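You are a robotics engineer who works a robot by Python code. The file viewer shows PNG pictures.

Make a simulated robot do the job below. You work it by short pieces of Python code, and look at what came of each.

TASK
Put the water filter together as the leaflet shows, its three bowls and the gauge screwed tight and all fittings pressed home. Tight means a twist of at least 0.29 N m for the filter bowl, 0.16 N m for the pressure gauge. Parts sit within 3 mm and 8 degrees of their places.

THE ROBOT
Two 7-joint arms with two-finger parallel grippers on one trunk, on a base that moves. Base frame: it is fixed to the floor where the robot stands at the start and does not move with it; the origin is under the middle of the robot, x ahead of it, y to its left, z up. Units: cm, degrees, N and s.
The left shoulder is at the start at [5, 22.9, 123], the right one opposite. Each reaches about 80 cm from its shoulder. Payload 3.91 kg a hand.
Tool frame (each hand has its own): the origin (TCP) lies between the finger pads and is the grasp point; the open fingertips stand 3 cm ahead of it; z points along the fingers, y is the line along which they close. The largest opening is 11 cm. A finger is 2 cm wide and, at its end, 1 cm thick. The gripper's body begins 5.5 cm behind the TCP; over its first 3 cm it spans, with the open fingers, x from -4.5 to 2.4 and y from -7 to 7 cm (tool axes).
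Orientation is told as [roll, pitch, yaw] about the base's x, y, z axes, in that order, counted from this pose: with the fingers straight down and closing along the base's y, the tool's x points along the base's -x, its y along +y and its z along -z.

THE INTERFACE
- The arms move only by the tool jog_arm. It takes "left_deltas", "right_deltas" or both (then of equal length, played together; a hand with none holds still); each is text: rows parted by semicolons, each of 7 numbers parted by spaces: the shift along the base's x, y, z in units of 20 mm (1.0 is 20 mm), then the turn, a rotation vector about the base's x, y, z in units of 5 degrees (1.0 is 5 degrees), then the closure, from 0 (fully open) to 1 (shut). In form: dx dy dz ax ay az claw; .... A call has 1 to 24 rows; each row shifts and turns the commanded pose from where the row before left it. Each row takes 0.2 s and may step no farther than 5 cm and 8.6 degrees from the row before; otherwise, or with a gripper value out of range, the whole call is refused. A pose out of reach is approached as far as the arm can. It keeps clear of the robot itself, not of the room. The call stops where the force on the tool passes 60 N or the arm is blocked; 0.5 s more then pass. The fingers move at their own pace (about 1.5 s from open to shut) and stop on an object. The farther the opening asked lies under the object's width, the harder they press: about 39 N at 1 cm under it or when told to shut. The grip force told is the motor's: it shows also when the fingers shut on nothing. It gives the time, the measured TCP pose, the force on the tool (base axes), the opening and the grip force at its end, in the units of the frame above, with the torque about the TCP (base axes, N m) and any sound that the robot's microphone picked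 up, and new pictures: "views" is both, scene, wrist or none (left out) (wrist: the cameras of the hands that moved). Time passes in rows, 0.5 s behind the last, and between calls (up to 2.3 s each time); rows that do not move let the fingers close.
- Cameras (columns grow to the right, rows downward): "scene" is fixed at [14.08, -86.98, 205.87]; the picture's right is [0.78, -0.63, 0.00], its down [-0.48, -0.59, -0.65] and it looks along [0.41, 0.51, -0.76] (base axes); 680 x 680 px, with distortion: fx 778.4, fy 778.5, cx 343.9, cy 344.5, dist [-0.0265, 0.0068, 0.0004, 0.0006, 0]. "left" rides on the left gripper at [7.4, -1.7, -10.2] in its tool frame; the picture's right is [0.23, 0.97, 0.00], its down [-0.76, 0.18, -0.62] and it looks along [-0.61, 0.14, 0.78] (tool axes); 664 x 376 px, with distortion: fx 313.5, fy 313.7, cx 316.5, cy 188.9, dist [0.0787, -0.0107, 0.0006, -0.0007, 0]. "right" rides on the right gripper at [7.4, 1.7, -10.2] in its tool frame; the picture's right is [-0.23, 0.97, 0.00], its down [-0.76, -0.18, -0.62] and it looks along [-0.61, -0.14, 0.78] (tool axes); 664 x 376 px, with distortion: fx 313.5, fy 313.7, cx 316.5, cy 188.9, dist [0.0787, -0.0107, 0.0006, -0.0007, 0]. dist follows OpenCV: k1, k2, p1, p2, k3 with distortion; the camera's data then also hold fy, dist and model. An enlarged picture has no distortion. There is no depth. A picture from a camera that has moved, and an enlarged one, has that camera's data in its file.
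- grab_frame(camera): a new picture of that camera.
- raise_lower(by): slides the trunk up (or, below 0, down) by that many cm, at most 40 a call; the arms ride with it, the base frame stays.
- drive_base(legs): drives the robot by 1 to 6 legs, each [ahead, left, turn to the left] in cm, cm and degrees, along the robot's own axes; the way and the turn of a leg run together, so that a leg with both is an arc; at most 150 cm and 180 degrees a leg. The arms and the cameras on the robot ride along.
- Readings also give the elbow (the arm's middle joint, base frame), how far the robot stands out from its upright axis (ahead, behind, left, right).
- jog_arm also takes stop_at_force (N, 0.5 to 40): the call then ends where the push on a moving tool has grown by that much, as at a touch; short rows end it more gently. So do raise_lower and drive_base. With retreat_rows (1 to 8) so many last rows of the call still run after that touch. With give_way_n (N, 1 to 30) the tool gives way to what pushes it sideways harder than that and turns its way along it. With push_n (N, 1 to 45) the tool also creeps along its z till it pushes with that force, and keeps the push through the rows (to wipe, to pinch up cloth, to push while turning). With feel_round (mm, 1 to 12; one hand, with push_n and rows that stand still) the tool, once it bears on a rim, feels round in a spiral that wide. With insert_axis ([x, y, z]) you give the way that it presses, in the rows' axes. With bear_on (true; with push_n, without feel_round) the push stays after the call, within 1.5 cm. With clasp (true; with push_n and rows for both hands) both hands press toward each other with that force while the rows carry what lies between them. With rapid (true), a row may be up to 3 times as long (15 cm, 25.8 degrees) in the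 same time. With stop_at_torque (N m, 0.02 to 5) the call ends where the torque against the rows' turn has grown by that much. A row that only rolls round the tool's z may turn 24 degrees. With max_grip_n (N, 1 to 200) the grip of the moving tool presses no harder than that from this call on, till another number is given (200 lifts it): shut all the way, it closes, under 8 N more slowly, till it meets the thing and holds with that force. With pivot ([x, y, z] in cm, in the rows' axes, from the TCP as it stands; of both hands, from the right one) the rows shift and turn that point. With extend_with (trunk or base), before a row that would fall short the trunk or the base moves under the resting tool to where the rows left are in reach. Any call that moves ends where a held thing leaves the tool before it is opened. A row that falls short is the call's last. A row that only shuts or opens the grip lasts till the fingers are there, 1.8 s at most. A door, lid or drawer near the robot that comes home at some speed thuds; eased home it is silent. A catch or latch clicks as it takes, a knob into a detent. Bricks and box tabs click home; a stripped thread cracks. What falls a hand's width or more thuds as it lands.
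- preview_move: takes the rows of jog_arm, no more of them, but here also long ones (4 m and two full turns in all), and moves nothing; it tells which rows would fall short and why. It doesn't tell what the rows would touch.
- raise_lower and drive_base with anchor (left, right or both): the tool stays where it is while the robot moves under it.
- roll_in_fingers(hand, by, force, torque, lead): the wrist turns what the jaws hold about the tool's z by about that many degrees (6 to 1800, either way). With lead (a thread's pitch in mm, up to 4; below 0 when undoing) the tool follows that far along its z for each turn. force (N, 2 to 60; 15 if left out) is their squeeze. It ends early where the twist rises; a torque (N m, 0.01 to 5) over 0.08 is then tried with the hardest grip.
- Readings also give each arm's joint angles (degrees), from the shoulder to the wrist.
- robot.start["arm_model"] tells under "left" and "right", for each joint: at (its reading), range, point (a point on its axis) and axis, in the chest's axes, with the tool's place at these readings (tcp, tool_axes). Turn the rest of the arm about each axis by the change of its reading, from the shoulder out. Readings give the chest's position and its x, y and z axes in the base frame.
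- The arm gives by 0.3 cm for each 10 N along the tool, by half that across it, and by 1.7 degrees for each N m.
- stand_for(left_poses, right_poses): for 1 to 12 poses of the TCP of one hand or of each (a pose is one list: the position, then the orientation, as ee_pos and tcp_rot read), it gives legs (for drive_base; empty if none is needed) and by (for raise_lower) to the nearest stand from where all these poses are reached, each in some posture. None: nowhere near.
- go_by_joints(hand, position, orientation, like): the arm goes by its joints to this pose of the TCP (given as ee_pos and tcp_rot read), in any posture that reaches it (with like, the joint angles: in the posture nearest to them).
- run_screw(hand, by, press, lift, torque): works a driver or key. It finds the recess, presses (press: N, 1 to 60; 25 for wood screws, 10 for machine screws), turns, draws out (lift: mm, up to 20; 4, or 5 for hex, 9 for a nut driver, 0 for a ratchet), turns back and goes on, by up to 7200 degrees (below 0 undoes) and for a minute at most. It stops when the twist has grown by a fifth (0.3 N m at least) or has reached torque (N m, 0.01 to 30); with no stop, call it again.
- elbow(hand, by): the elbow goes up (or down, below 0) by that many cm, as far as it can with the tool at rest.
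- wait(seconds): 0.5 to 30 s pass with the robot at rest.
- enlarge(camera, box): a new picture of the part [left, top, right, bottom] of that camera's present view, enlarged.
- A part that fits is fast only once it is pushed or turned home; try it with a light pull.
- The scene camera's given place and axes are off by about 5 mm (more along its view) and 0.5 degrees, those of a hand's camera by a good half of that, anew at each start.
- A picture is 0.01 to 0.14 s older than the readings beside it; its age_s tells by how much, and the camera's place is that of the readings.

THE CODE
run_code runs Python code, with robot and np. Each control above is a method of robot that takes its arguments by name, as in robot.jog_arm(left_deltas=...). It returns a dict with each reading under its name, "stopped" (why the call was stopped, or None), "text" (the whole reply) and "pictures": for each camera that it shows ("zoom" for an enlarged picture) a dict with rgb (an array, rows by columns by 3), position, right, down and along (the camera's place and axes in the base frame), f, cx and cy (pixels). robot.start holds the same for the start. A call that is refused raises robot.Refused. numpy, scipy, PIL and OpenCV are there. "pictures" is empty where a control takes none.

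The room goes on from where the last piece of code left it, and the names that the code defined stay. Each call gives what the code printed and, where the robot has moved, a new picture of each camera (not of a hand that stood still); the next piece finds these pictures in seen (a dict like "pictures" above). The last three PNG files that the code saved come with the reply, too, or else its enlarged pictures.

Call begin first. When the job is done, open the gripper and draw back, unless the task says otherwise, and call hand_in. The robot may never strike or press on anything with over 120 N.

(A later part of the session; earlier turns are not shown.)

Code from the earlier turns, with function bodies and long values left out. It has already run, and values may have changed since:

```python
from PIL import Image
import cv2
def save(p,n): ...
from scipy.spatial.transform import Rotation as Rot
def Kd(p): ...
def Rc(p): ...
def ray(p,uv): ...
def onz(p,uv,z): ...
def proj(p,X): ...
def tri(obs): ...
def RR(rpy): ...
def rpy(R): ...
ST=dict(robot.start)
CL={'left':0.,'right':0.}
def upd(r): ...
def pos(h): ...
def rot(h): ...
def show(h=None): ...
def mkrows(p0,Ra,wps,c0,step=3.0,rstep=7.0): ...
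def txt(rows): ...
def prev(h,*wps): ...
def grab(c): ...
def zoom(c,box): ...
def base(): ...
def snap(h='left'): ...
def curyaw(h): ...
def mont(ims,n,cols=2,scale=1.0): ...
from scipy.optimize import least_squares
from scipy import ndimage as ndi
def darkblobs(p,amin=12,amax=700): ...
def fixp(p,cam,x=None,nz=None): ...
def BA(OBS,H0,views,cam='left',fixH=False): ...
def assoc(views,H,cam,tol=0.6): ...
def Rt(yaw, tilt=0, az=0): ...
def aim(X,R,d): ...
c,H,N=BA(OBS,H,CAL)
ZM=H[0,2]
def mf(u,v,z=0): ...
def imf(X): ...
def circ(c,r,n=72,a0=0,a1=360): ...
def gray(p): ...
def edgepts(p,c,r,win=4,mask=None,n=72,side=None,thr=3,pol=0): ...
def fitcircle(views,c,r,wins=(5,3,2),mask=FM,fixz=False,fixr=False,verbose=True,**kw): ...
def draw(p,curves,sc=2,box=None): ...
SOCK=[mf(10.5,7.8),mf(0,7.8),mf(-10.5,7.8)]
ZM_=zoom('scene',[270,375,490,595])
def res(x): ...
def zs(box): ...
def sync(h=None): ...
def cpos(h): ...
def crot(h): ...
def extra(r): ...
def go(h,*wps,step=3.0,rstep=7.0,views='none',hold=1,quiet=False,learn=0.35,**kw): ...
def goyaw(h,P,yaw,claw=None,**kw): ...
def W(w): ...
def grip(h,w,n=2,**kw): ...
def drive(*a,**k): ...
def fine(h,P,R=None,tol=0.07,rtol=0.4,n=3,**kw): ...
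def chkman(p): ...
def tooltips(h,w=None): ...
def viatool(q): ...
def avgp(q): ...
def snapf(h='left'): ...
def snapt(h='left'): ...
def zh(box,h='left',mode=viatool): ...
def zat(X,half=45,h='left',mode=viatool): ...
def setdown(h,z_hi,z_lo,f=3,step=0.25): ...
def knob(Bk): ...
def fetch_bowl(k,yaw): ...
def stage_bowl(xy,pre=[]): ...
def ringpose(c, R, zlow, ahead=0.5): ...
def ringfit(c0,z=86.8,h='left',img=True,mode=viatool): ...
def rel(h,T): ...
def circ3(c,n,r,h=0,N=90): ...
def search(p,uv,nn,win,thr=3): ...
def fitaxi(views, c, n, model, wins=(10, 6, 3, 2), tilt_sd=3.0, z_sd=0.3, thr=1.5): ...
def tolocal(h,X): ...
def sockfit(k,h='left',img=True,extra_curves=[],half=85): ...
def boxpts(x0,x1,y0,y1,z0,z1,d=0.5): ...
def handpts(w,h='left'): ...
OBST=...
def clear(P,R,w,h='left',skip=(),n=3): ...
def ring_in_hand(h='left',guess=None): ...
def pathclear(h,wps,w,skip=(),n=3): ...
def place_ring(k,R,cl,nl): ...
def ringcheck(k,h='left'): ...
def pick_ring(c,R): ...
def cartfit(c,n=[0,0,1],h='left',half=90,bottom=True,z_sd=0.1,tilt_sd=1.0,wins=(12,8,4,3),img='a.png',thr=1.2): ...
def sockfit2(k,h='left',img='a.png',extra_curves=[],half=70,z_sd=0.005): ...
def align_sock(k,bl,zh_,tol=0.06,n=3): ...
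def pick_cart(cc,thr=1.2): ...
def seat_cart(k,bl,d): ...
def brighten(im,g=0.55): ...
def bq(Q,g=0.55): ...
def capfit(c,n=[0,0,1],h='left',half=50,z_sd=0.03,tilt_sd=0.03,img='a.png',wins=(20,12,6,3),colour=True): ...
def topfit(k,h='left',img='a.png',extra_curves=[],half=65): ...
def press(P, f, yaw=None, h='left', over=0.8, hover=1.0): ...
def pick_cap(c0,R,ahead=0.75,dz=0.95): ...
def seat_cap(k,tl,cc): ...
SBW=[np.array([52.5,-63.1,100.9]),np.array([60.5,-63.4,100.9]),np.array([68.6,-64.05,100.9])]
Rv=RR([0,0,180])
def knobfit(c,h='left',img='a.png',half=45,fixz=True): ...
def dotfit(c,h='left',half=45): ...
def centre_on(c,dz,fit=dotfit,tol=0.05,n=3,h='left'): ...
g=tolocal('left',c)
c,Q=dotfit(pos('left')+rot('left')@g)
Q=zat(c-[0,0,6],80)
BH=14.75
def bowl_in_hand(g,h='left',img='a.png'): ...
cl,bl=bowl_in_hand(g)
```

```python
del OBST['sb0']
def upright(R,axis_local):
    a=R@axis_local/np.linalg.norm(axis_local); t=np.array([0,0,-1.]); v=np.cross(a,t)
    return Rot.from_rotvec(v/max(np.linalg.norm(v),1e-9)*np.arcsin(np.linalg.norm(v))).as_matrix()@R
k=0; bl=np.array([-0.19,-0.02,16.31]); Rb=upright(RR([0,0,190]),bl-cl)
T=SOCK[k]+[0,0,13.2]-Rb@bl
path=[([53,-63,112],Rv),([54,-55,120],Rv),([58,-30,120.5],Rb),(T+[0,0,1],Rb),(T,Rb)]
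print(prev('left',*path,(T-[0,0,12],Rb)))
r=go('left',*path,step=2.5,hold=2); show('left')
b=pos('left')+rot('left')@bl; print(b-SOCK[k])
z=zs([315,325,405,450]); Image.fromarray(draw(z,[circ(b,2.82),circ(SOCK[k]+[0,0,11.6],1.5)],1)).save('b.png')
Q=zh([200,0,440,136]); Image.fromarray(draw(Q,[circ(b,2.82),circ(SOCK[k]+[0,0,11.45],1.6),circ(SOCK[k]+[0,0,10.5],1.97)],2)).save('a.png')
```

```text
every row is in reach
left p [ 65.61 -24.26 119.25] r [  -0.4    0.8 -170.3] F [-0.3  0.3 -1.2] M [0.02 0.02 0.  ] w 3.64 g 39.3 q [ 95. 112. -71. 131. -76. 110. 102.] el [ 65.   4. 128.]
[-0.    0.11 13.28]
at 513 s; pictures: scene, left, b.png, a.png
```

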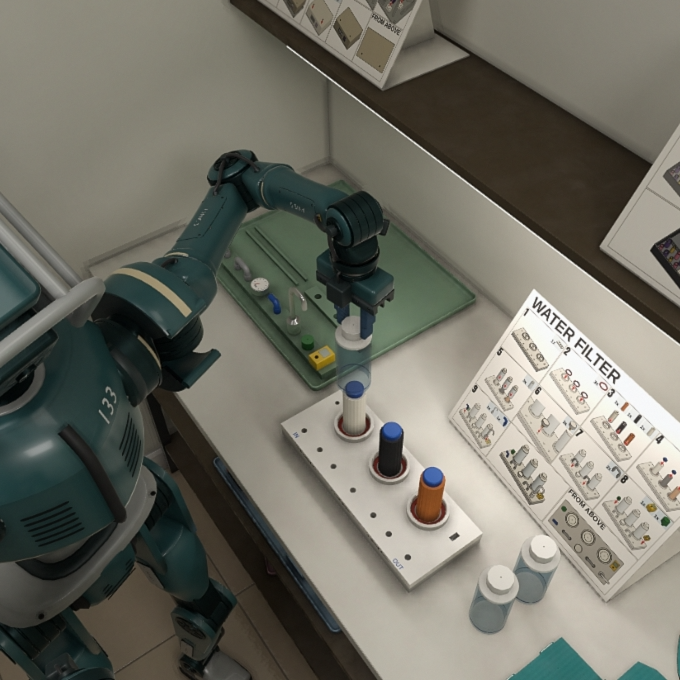

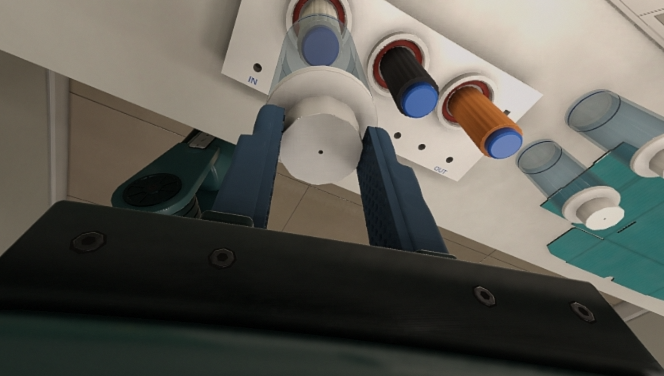

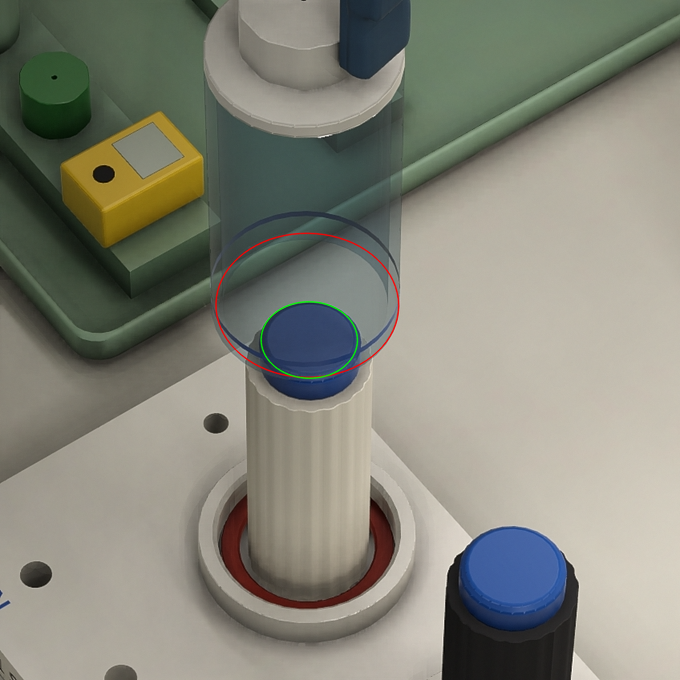

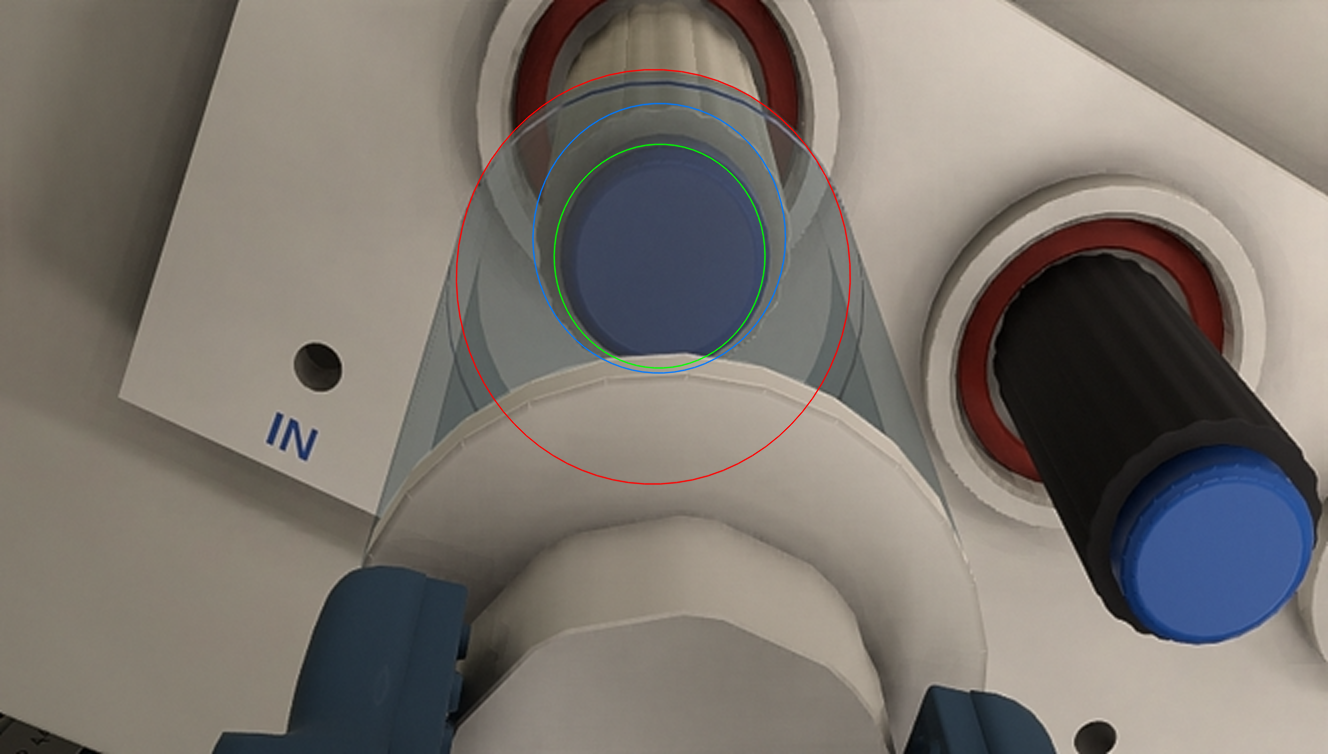

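```python
Rb=upright(RR([0,0,235]),bl-cl)
r=go('left',(SOCK[k]+[0,0,13.0]-Rb@bl,Rb),hold=1)
r=go('left',(SOCK[k]+[0,0,1.9]-Rb@bl,Rb),step=0.5,stop_at_force=3,hold=2); show('left'); assert not r['stopped']
b=pos('left')+rot('left')@bl
cc=sockfit2(k,extra_curves=[circ(b,2.82)],half=55); print('need',cc-b)
z=zs([328,390,380,448]); Image.fromarray(draw(z,[circ(b,2.82)],1)).save('b.png')
```

```text
left p [ 65.7  -24.3  108.09] r [  -0.3    0.5 -124.9] F [-0.6  0.2 -0.7] M [-0.01  0.01  0.02] w 3.64 g 39.4 q [ 67. 117. -76. 134. -87.  78. 144.] el [ 63.   5. 133.]
fit [ 65.61 -24.22  89.66] lean [-0. -0.] n 67 mad px 0.29
socket off [-0.02  0.01  0.  ]
need [ 0.02  0.05 -2.12]
at 520 s; pictures: scene, left, a.png, b.png
```

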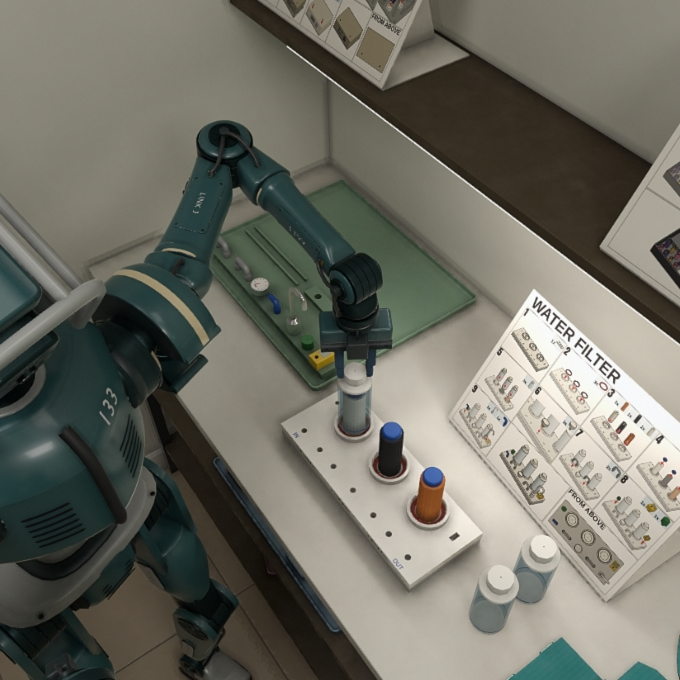

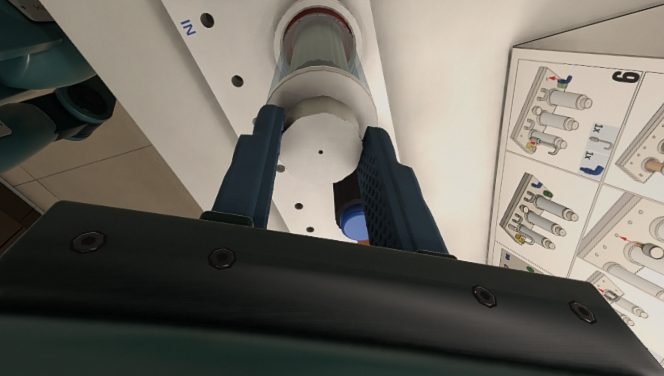

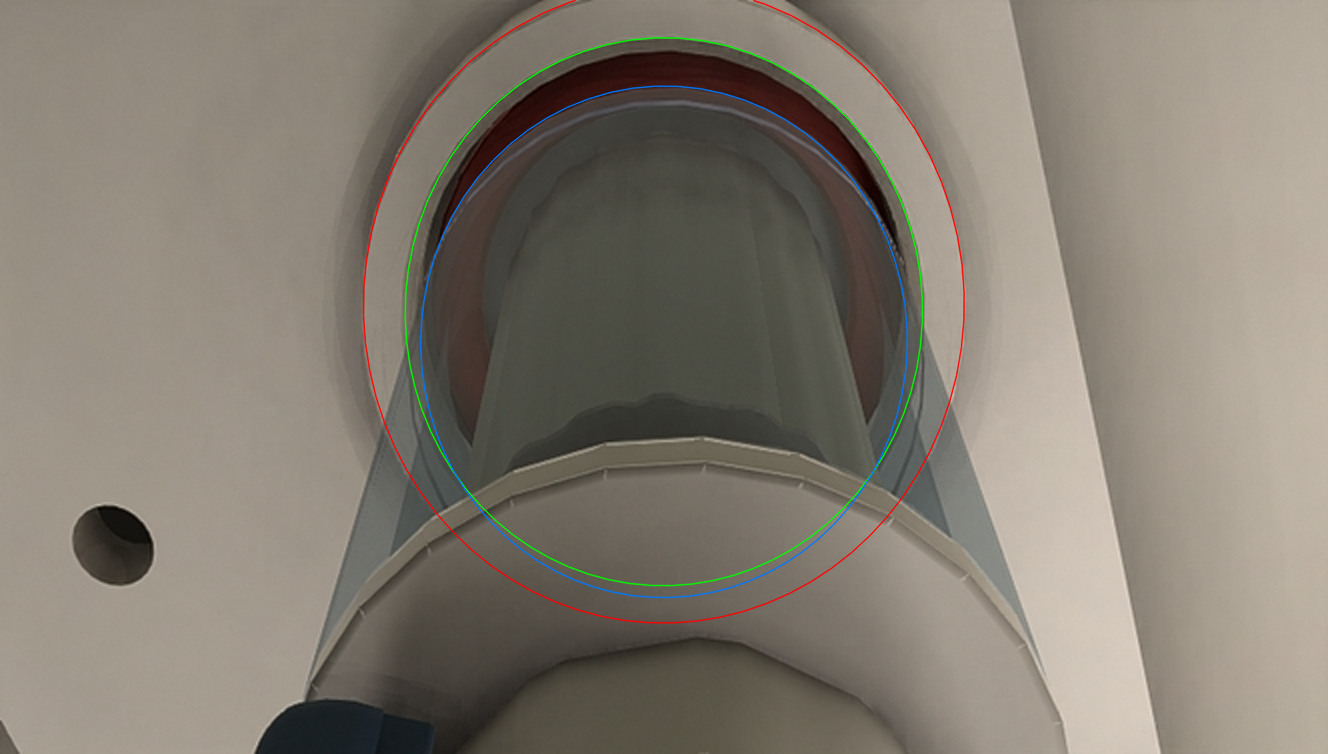

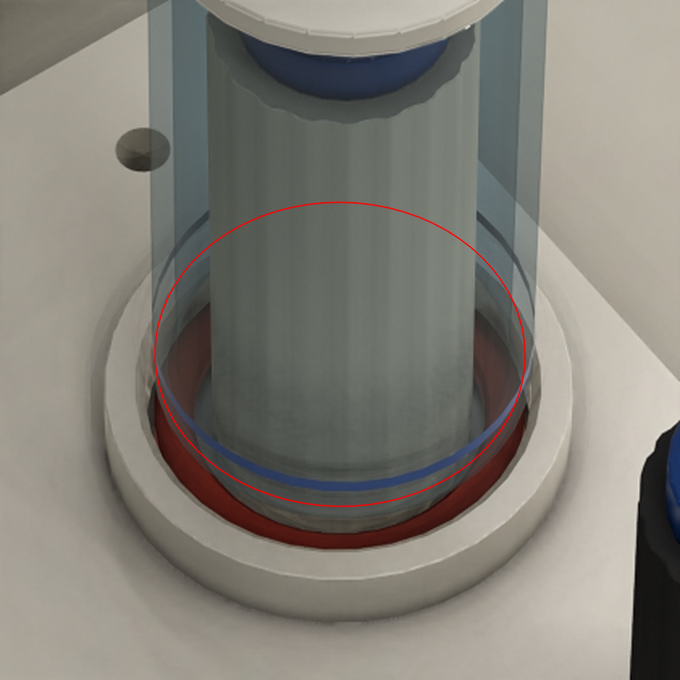

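```python
r=go('left',(cpos('left')+[0.02,0.09,-0.4],),step=0.3,stop_at_force=3,learn=0,hold=0)
r=go('left',(cpos('left')+[0,0,-1.6],),step=0.1,stop_at_force=4,learn=0,hold=0); show('left')
b=pos('left')+rot('left')@bl; print('bottom rel',b-SOCK[k])
z=zs([328,390,380,448]); Image.fromarray(draw(z,[circ(b,2.9)],1)).save('b.png')
```

```text
>> stopped in row 5 (left hand): the force on the tool changed by as much as was asked; the commanded pose now lies on the row's line, as far along as the tool got
left p [ 65.82 -23.96 107.31] r [  -0.5    0.7 -125. ] F [0.5 0.  0.3] M [0.01 0.02 0.01] w 3.62 g 39.0 q [ 66. 117. -78. 134. -88.  77. 144.] el [ 63.   5. 134.]
bottom rel [0.07 0.37 1.34]
at 522 s; pictures: scene, left, b.png
```

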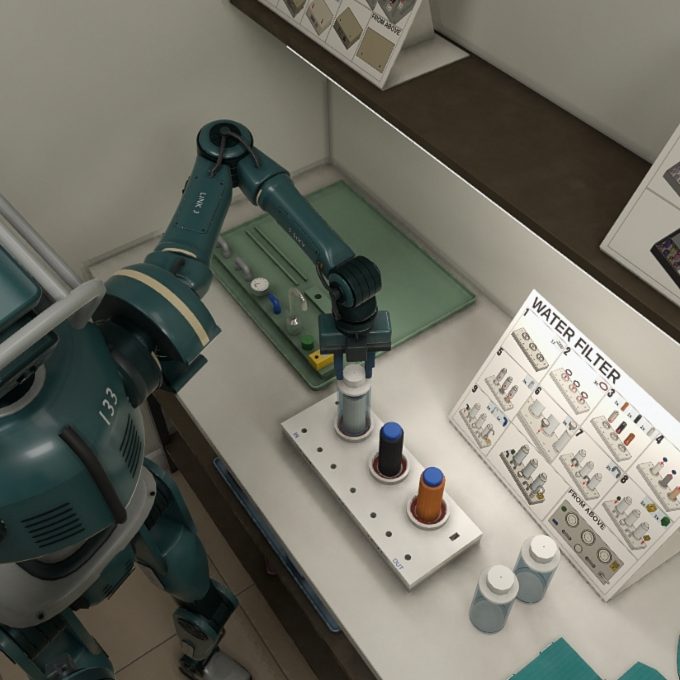

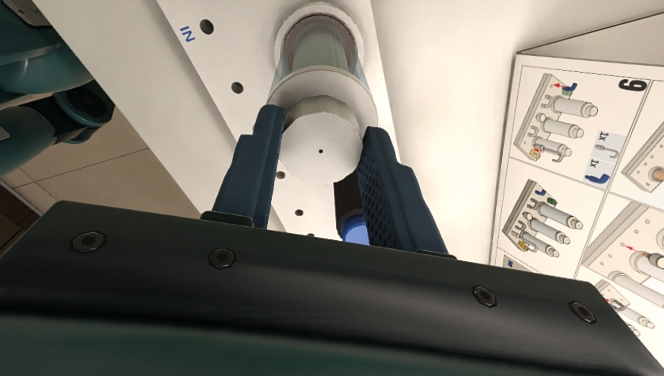

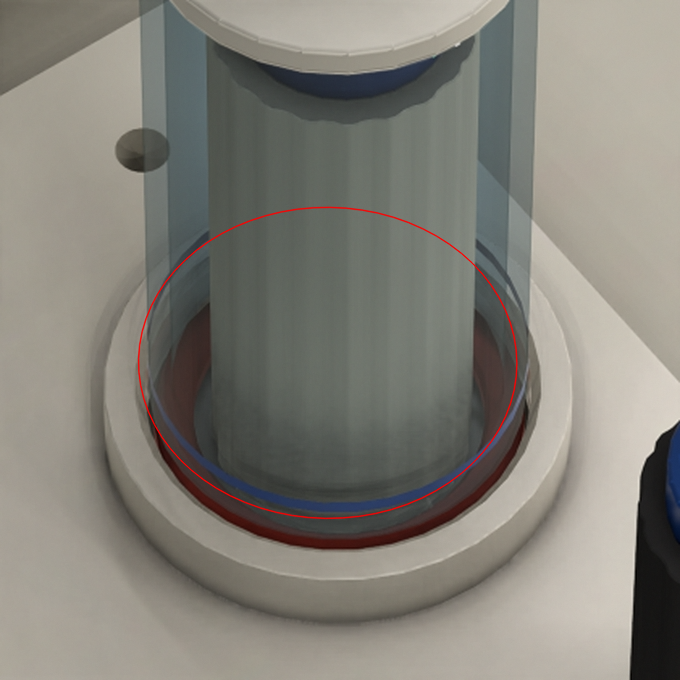

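```python
def bowl_vs_sock(k,h='left',img='a.png'):
    Q=zh([230,0,410,102],h); b0=pos(h)+rot(h)@bl
    b,_=fitaxi([Q],b0,[0,0,1],[(2.88,0,'near')],wins=(8,4,3),tilt_sd=0.02,z_sd=0.005,thr=0.7)
    cc,_=fitaxi([Q],SOCK[k],[0,0,1],[(3.575,1.17,'near'),(3.08,1.18,'near')],wins=(10,6,3,2),tilt_sd=0.02,z_sd=0.005)
    if img: Image.fromarray(draw(Q,[circ(b,2.88),circ(cc+[0,0,1.17],3.575),circ(cc+[0,0,1.18],3.08)],2)).save(img)
    print('bowl in tool',tolocal(h,b),'socket off',cc-SOCK[k],'need',cc-b,'by model',cc-b0); return b,cc
bl=np.array([-0.26,-0.02,16.31])
b,cc=bowl_vs_sock(k)
```

```text
fit [ 65.77 -23.91  91.  ] lean [ 0. -0.] n 36 mad px 0.81
fit [ 65.68 -24.13  89.66] lean [-0.  0.] n 62 mad px 0.34
bowl in tool [-0.18  0.07 16.31] socket off [0.05 0.1  0.  ] need [-0.09 -0.22 -1.34] by model [ 0.03 -0.21 -1.34]
at 522 s; pictures: a.png
```

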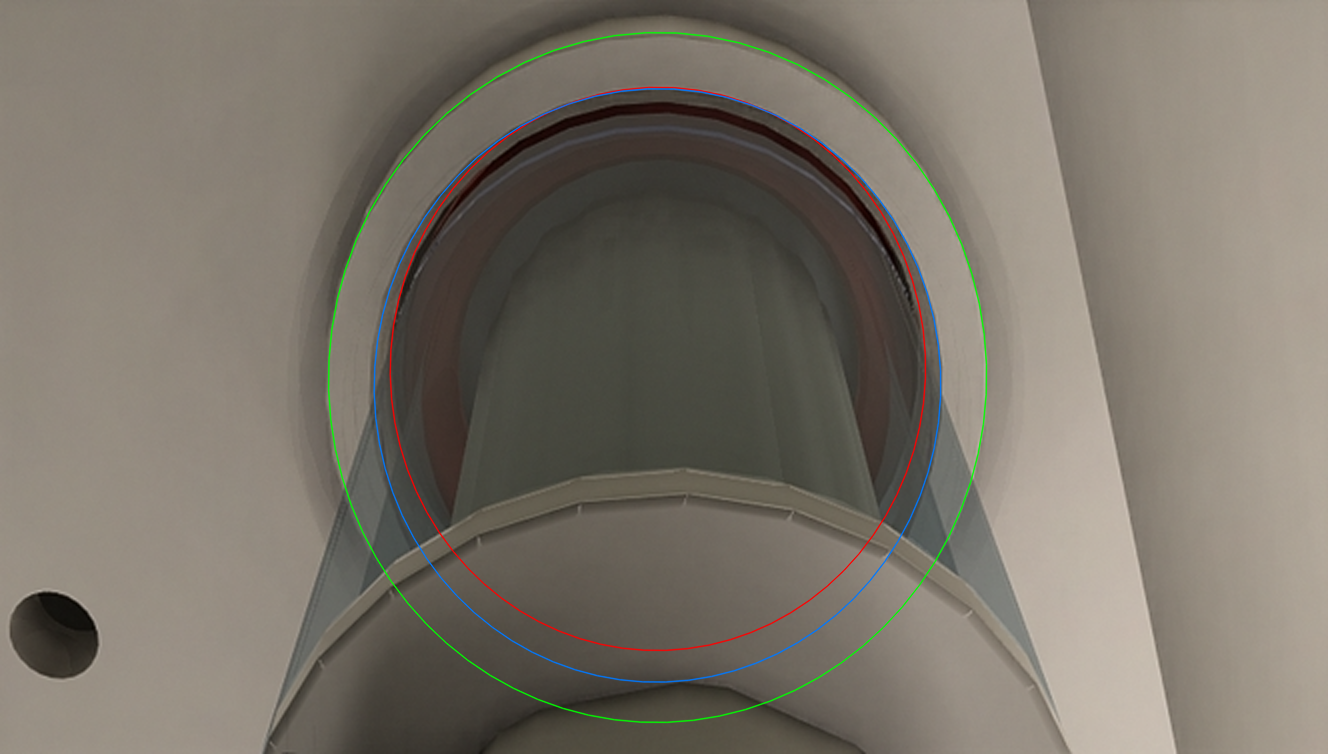

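```python
kn=pos('left')+rot('left')@cl; d=cc-kn; print(d)
r=go('left',(cpos('left')+[d[0],d[1],0],),learn=0,hold=2); show('left')
def turn(deg,h='left',push=6,tq=0.2,rate=8.0,piv=None,verbose=True):
    n=int(np.ceil(abs(deg)/rate)); out=None; y0=curyaw(h); z0=pos(h)[2]
    for i in range(0,n,22):
        m=min(22,n-i); rows=[[0,0,0,0,0,-deg/n/5,CL[h]]]*m+[[0]*6+[CL[h]]]*2
        kw={}
        if push: kw['push_n']=push
        if tq: kw['stop_at_torque']=tq
        if piv is not None: kw['pivot']=[float(x) for x in rot(h)@piv]
        r=upd(robot.jog_arm(**{h+'_deltas':txt(rows)},**kw)); sync(h); ex=extra(r)
        if verbose: print('turned %.1f dz %.2f'%(y0-curyaw(h),pos(h)[2]-z0),'p',pos(h),'r',ST[h+'_tcp_rot'][:2],'F',ST[h+'_ft_force'],'M',ST[h+'_moment'],'w',ST[h+'_width'],'q7',ST[h+'_joint angles'][6],ex)
        if r['stopped']: break
    return r
r=turn(90,piv=cl); print(r['text'])
```

```text
[ -0.08  -0.2  -16.09]
left p [ 65.81 -23.99 107.31] r [  -0.5    0.9 -124.8] F [ 1.7  5.6 -2. ] M [ 0.05 -0.06 -0.04] w 3.62 g 38.7 q [ 66. 117. -77. 134. -89.  77. 145.] el [ 64.   5. 133.]
turned 90.0 dz -0.11 p [ 65.67 -24.42 107.2 ] r [-0.3, 0.9] F [5.7, 0.9, 5.4] M [0.2, -0.12, 0.05] w 3.6 q7 55.3 
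t: 525.8
left_ee_pos: [65.67, -24.42, 107.2]
left_tcp_rot: [-0.3, 0.9, 145.2]
left_ft_force: [5.7, 0.9, 5.4]
left_mean force: [4.79, 1.0, 5.52]
left_moment: [0.2, -0.12, 0.05]
left_width: 3.6
left_gripper_force: 39.1
left_joint angles: [62.4, 118.0, -75.3, 134.6, -89.0, 73.8, 55.3]
left_elbow: [62.96, 4.64, 134.24]
right_ee_pos: [9.2, -58.68, 119.37]
right_tcp_rot: [0.0, 0.1, -71.8]
right_ft_force: [-0.5, 0.2, -0.2]
right_mean force: [-0.14, -0.32, -0.03]
right_moment: [0.0, 0.01, -0.02]
right_width: 11.0
right_gripper_force: 0.0
right_joint angles: [95.1, 52.9, -74.9, 120.3, -77.3, 104.8, -110.5]
right_elbow: [-19.43, -55.87, 130.39]
left joints allow a turn about the tool's z of: [220.0, -110.0]
trunk travel left (down, up): [-50.0, 0.3]
robot x, y, heading: [16.65, -17.25, -71.7]
stands out: [41.6, 29.5, 57.2, 52.9]
chest position: [16.56, -17.25, 128.01]
chest axes: [[0.3121, -0.95, 0.0], [0.95, 0.3121, -0.0003], [0.0002, 0.0001, 1.0]]
stops so far: 1
at 526 s; pictures: scene, left
```

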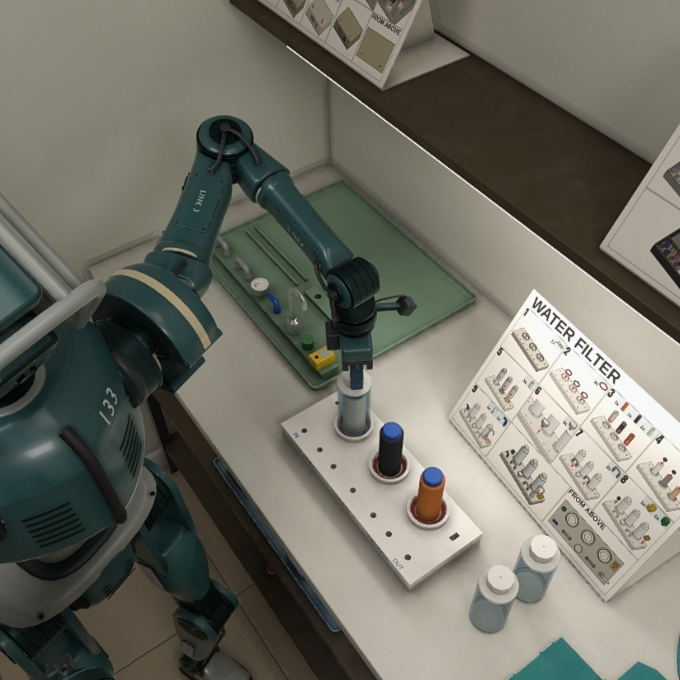

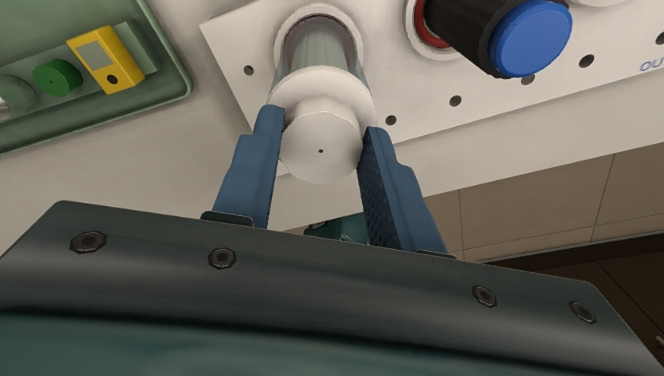

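```python
def mancheck(verbose=True):
    z=zs([270,375,490,595]); bl_=darkblobs(z,60,1500); E=[];X=[]
    for j,P in enumerate(H):
        u=proj(z,P); ds=[np.linalg.norm(b[0]-u) for b in bl_]
        if ds and min(ds)<14: E.append(onz(z,bl_[int(np.argmin(ds))][0],ZM)-P); X.append(j)
    return dict(zip(X,np.array(E)[:,:2]))
z=fixp(ZM_,'scene'); bl_=darkblobs(z,60,1500); E0={}
for j,P in enumerate(H):
    u=proj(z,P); b_=min(bl_,key=lambda b:np.linalg.norm(b[0]-u)); E0[j]=(onz(z,b_[0],ZM)-P)[:2]
def manshift():
    E=mancheck(); print('manifold shift',{j:(E[j]-E0[j]).round(2).tolist() for j in E})
grip('left',5.0,n=3); show('left'); manshift()
Rv=RR([0,0,145]); r=go('left',(cpos('left')+[0,0,0.5],Rv),hold=2); show('left')
c,Q=dotfit(SOCK[k]+[0,0,1.23+BH]); print('knob rel socket',c-SOCK[k])
z=zs([328,390,380,448]); save(z,'b.png')
```

```text
left p [ 65.66 -24.43 107.21] r [ -0.3   0.9 145.1] F [ 0.   0.1 -0.5] M [-0.03 -0.01  0.04] w 5.02 g 0.1 q [ 62. 118. -75. 135. -89.  74.  55.] el [ 63.   5. 134.]
manifold shift {0: [-0.01, -0.01], 1: [-0.01, -0.01], 2: [-0.01, -0.01], 3: [-0.01, -0.0], 4: [-0.0, -0.0], 5: [0.0, -0.01], 6: [0.0, -0.0], 7: [-0.01, 0.0], 8: [-0.0, -0.0]}
left p [ 65.62 -24.4  107.49] r [  0.    0.  144.7] F [-0.2  0.   0.3] M [ 0.01  0.   -0.01] w 5.02 g 0.0 q [ 63. 118. -75. 134. -87.  75.  54.] el [ 63.   5. 134.]
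knob rel socket [ 0.27 -0.18 15.98]
at 528 s; pictures: scene, left, b.png
```

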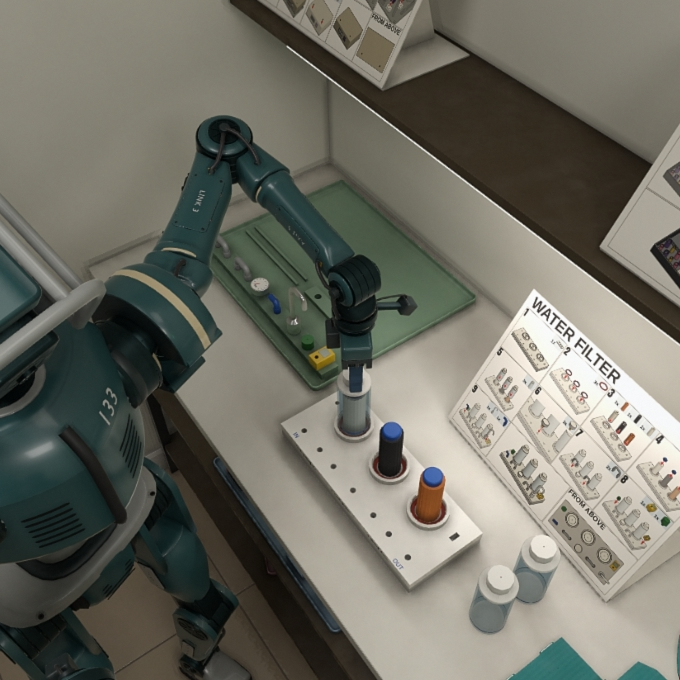

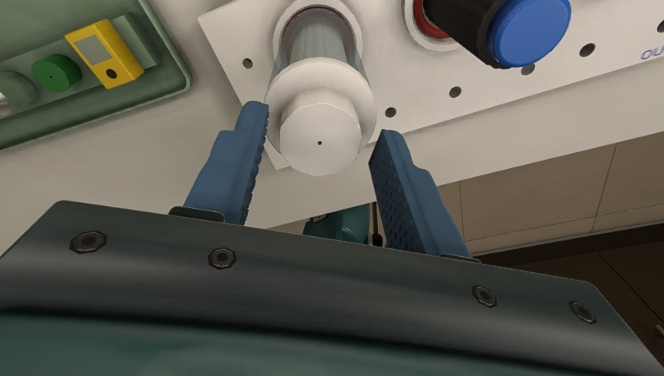

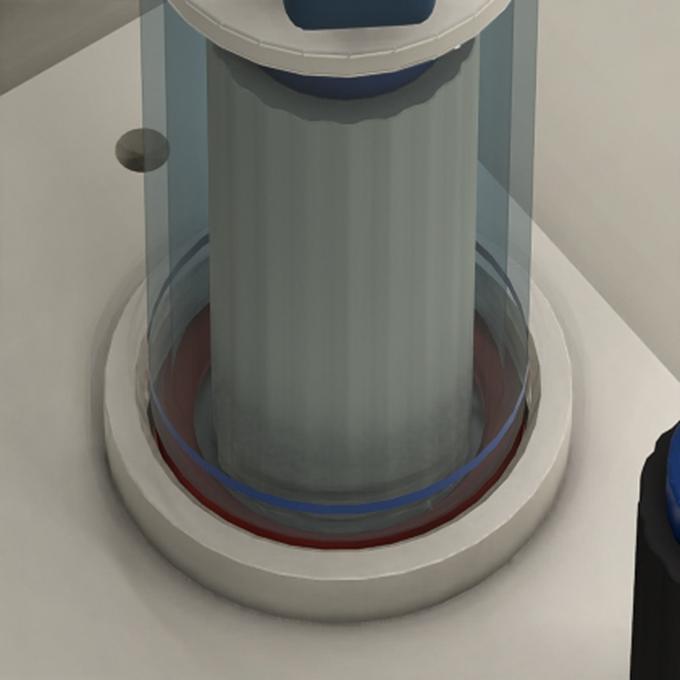

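```python
def dotray(c,h='left'):
    c2,Q=dotfit(c,h); return Q,proj(Q,c2)
kc=SOCK[k]+[0,0,15.9]; obs=[]
for yaw in (60,150,240):
    goyaw('left',[kc[0],kc[1],kc[2]+3.6],yaw,hold=2); Q,uv=dotray(kc); obs.append((Q,uv)); print(yaw,onz(Q,uv,kc[2])-kc,pos('left')-kc)
X,e=tri(obs); print(X-SOCK[k],e)
```

```text
60 [-0.11 -0.13  0.  ] [-0.03  0.1   3.61]
150 [ 0.11 -0.04  0.  ] [-0.08  0.03  3.48]
240 [0.04 0.14 0.  ] [-0.09 -0.07  3.52]
[-0.04  0.   15.61] [0.04, 0.01, 0.03]
at 538 s; pictures: scene, left, 599_zoom.png, 601_zoom.png, 603_zoom.png
```

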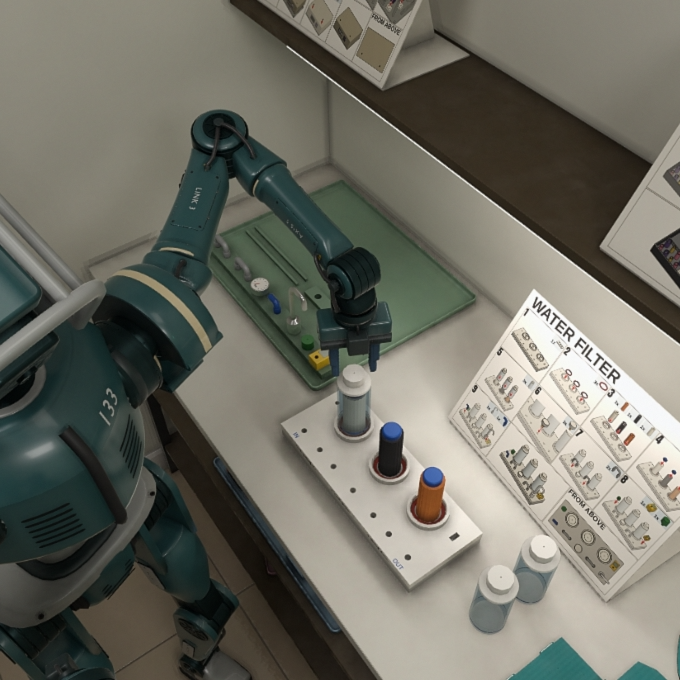

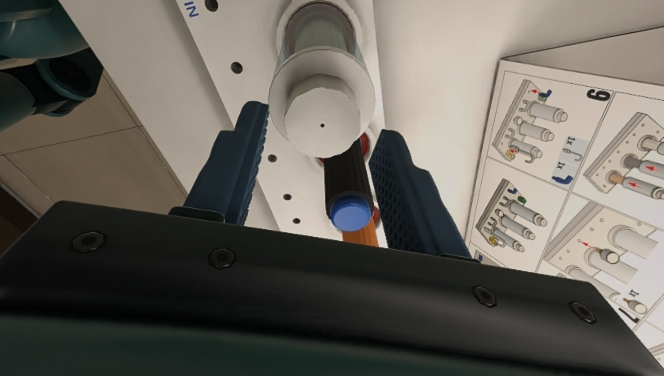

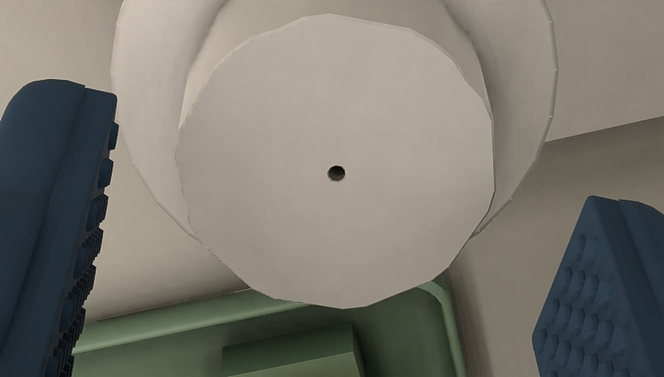

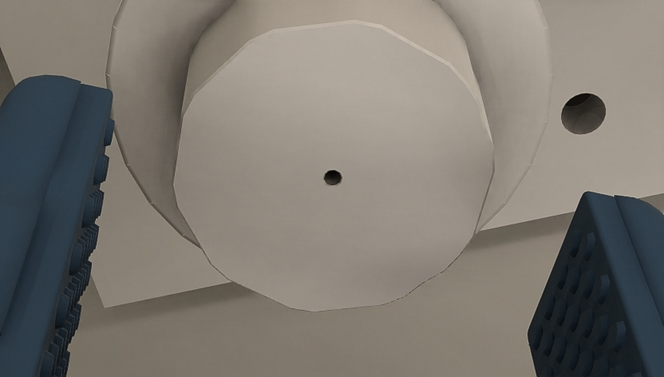

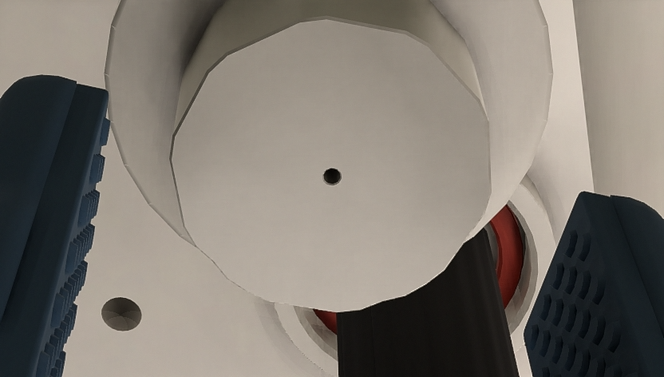

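```python
BH=14.42
def regrip(kc,yaw,dz=1.5,wopen=5.0,fit=dotfit):
    goyaw('left',[kc[0],kc[1],cpos('left')[2]],yaw,hold=1)
    c,Q=fit(kc); c=centre_on(c,dz,fit=fit,n=2)
    r=go('left',(None,None,1.0),hold=3,max_grip_n=200,learn=0); show('left'); return c
def meanF(h='left'):
    r=upd(robot.wait(seconds=0.6)); return np.array(r.get(h+'_mean force',r[h+'_ft_force']))
def relax(h='left',k_=0.025,thr=2.0):
    F=np.array(ST.get(h+'_mean force',ST[h+'_ft_force']))
    if np.hypot(F[0],F[1])>thr:
        d=np.clip(F[:2]*k_,-0.2,0.2); go(h,(cpos(h)+[d[0],d[1],0],),learn=0,hold=2); print('  relaxed',F,'->',ST[h+'_mean force'])
kc=X.copy(); kc[:2]=SOCK[k][:2]-[0.02,0]
regrip(kc,246); relax()
for i in range(4):
    r=turn(76,push=5,tq=0.15)
    if r['stopped']: break
    relax()
```

```text
need [0.1  0.12 0.12]
need [-0.01 -0.07 -0.13]
left p [ 65.57 -24.19 106.76] r [  -0.1    0.2 -114.3] F [-1.5 -1.1  0.4] M [0.01 0.03 0.01] w 3.7 g 39.4 q [ 57. 118. -72. 134. -87.  71. 155.] el [ 63.   4. 135.]
turned 75.5 dz -0.03 p [ 65.68 -24.32 106.73] r [-0.1, 0.1] F [-1.3, 2.5, 5.5] M [0.02, 0.03, 0.06] w 3.7 q7 79.7 
  relaxed [-2.21  1.76  5.15] -> [-0.61, 1.27, 4.62]
turned 76.2 dz -0.05 p [ 65.68 -24.3  106.68] r [-0.1, 0.2] F [0.3, 0.0, 4.0] M [0.06, 0.06, 0.03] w 3.7 q7 3.3 
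turned 75.7 dz -0.04 p [ 65.74 -24.19 106.64] r [-0.1, 0.2] F [0.1, 0.2, 5.6] M [0.02, 0.04, 0.05] w 3.7 q7 -72.8 
turned 76.2 dz -0.10 p [ 65.62 -24.28 106.54] r [-0.1, 0.2] F [-0.8, 0.4, 4.9] M [0.05, 0.06, 0.04] w 3.7 q7 -148.7
at 554 s; pictures: scene, left, 606_zoom.png, 608_zoom.png, 610_zoom.png
```

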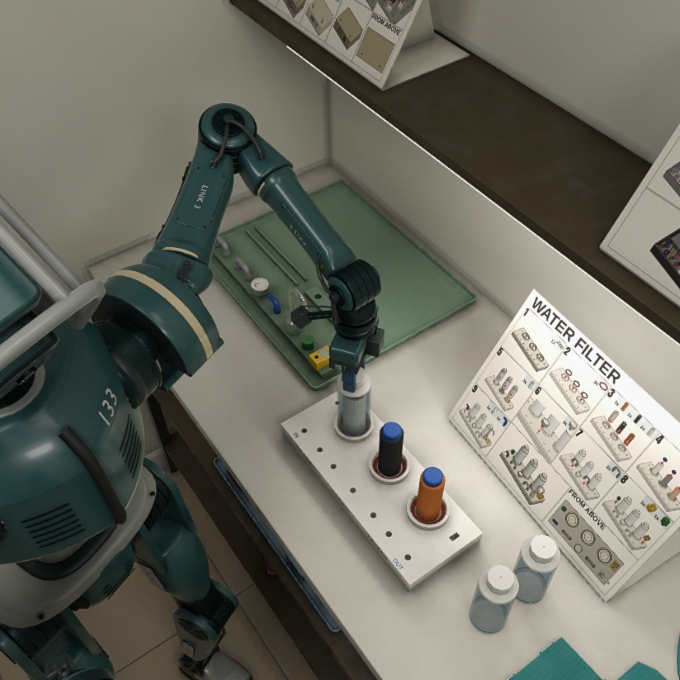

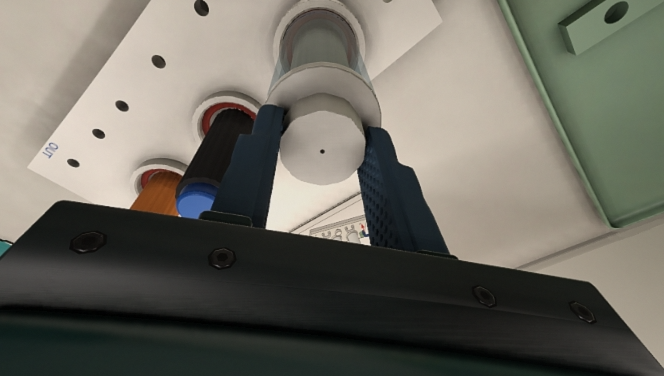

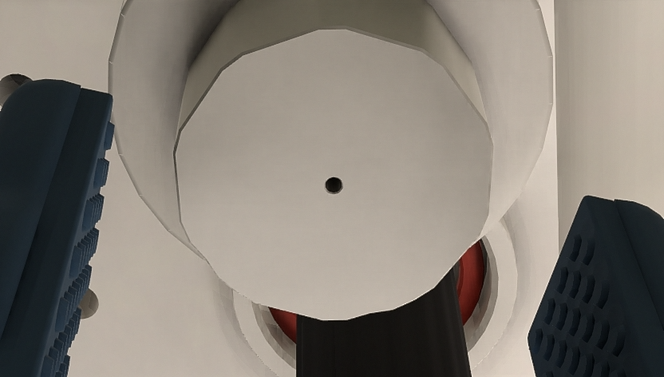

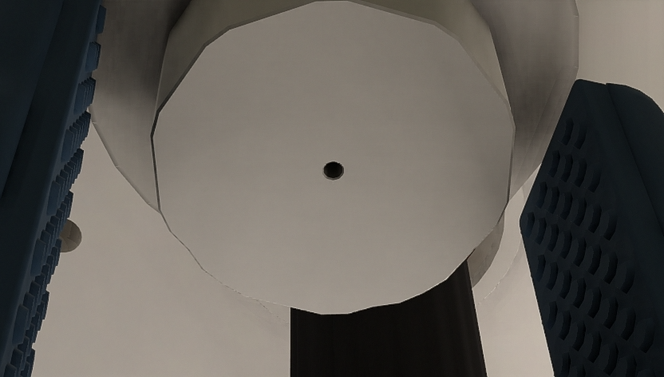

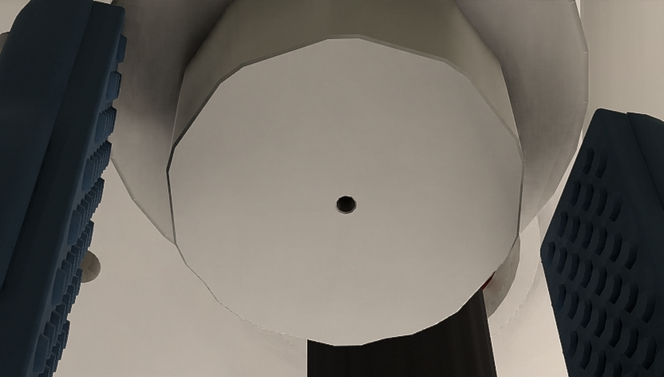

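```python
def rewind(q7=156,h='left',wopen=4.8):
    grip(h,wopen,n=2); a=q7-ST[h+'_joint angles'][6]; n=int(np.ceil(abs(a)/8.4))
    for i in range(0,n,24):
        r=upd(robot.jog_arm(**{h+'_deltas':txt([[0,0,0,0,0,a/n/5,CL[h]]]*min(24,n-i))})); assert not r['stopped'],r['stopped']
    sync(h)
def close(h='left',f=200):
    r=go(h,(None,None,1.0),hold=3,max_grip_n=f,learn=0); relax(h)
def stroke(tq=0.12,push=5,parts=4,deg=76):
    for i in range(parts):
        r=turn(deg,push=push,tq=tq)
        if r['stopped']: return r
        relax()
        if ST['left_moment'][2]>0.15: return r
    return None
for s_ in range(2):
    rewind(); close(); show('left')
    r=stroke()
    if r: break
z=zs([328,390,380,448]); save(z,'b.png')
```

```text
left p [ 65.58 -24.09 106.4 ] r [   0.     0.  -113.2] F [-2.3  1.5 -1.1] M [-0.03  0.01 -0.02] w 3.64 g 38.9 q [ 42. 121. -64. 134. -85.  62. 156.] el [ 63.   3. 139.]
turned 76.0 dz -0.12 p [ 65.73 -24.3  106.28] r [0.1, 0.1] F [-1.7, 0.6, 4.1] M [0.05, 0.05, 0.05] w 3.64 q7 79.6 
turned 76.2 dz 0.00 p [ 65.66 -24.3  106.28] r [0.2, 0.1] F [-2.5, 0.0, 7.0] M [0.09, 0.06, 0.08] w 3.64 q7 3.5 
  relaxed [-2.11 -0.87  4.57] -> [-1.02, 1.27, 7.21]
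turned 75.7 dz -0.02 p [ 65.52 -24.38 106.26] r [0.2, 0.1] F [-1.6, 2.4, 4.8] M [0.04, 0.07, 0.07] w 3.64 q7 -71.8 
  relaxed [-2.03  2.45  4.66] -> [-0.37, 1.57, 7.22]
turned 76.0 dz -0.05 p [ 65.59 -24.18 106.21] r [0.0, 0.1] F [0.3, 1.2, 4.3] M [0.08, 0.06, 0.03] w 3.64 q7 -147.8 
left p [ 65.63 -24.23 105.87] r [   0.2   -0.1 -113.5] F [1.4 0.7 2. ] M [-0.04  0.03 -0.01] w 3.44 g 38.9 q [ 32. 123. -59. 134. -83.  56. 156.] el [ 63.   1. 142.]
turned 76.0 dz 0.08 p [ 65.6  -24.23 105.95] r [0.1, 0.0] F [0.0, -0.3, 5.3] M [-0.01, 0.05, 0.06] w 3.44 q7 79.3 
turned 75.8 dz -0.05 p [ 65.63 -24.21 105.9 ] r [0.3, 0.0] F [-0.9, -0.6, 2.3] M [-0.05, -0.03, 0.06] w 3.44 q7 3.4 
turned 76.3 dz -0.06 p [ 65.63 -24.19 105.84] r [0.2, 0.0] F [0.7, -0.1, 3.4] M [0.0, 0.05, 0.01] w 3.44 q7 -72.2 
turned 75.9 dz -0.11 p [ 65.58 -24.3  105.73] r [0.1, 0.0] F [0.5, 0.0, 2.3] M [-0.05, -0.06, 0.04] w 3.44 q7 -147.8
at 598 s; pictures: scene, left, b.png
```

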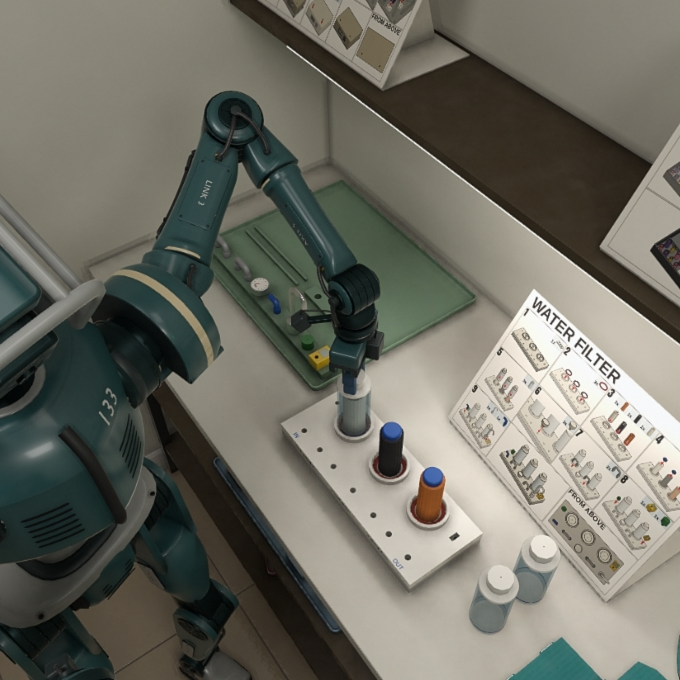

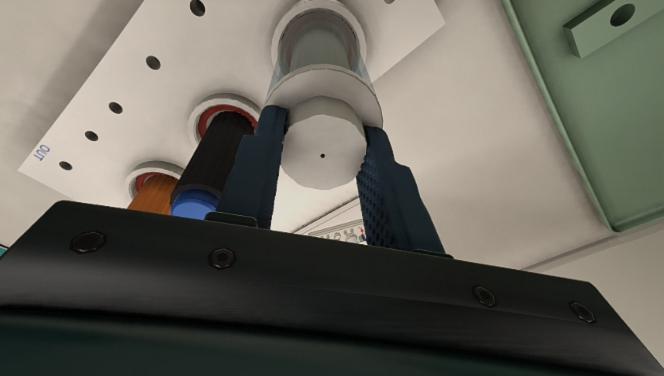

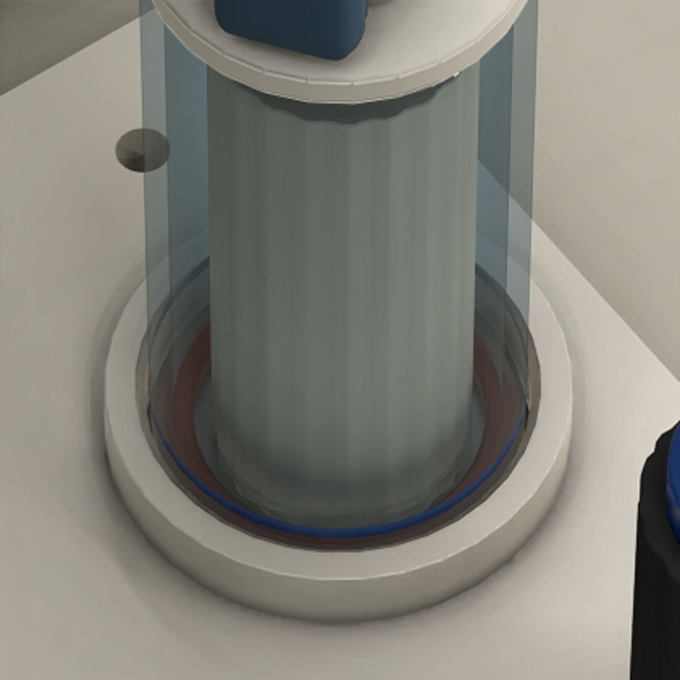

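```python
def rewind(q7=156,h='left',wopen=4.8,z=None):
    grip(h,wopen,n=2); sync(h)
    if z is not None: go(h,([cpos(h)[0],cpos(h)[1],z],),hold=0,learn=0)
    a=q7-ST[h+'_joint angles'][6]; n=int(np.ceil(abs(a)/8.4))
    for i in range(0,n,24):
        r=upd(robot.jog_arm(**{h+'_deltas':txt([[0,0,0,0,0,a/n/5,CL[h]]]*min(24,n-i))})); assert not r['stopped'],r['stopped']
    sync(h)
rewind(z=106.2); close(); show('left')
r=stroke()
if not r:
    rewind(z=106.0); close(); show('left')
    r=stroke(parts=8,deg=38)
z=zs([328,390,380,448]); save(z,'b.png')
```

```text
left p [ 65.61 -24.28 106.19] r [   0.1    0.2 -113.1] F [-0.2 -0.3  1.5] M [-0.03 -0.15  0.05] w 3.64 g 38.4 q [ 21. 128. -53. 134. -78.  48. 154.] el [ 62.  -2. 145.]
turned 70.5 dz -0.03 p [ 65.56 -24.18 106.16] r [0.2, 0.1] F [1.4, 0.0, 0.1] M [0.08, 0.01, -0.14] w 3.64 q7 84.1 stopped in row 11 (left hand): the torque grew by the amount asked; the commanded pose is now the measured one
at 611 s; pictures: scene, left, b.png
```

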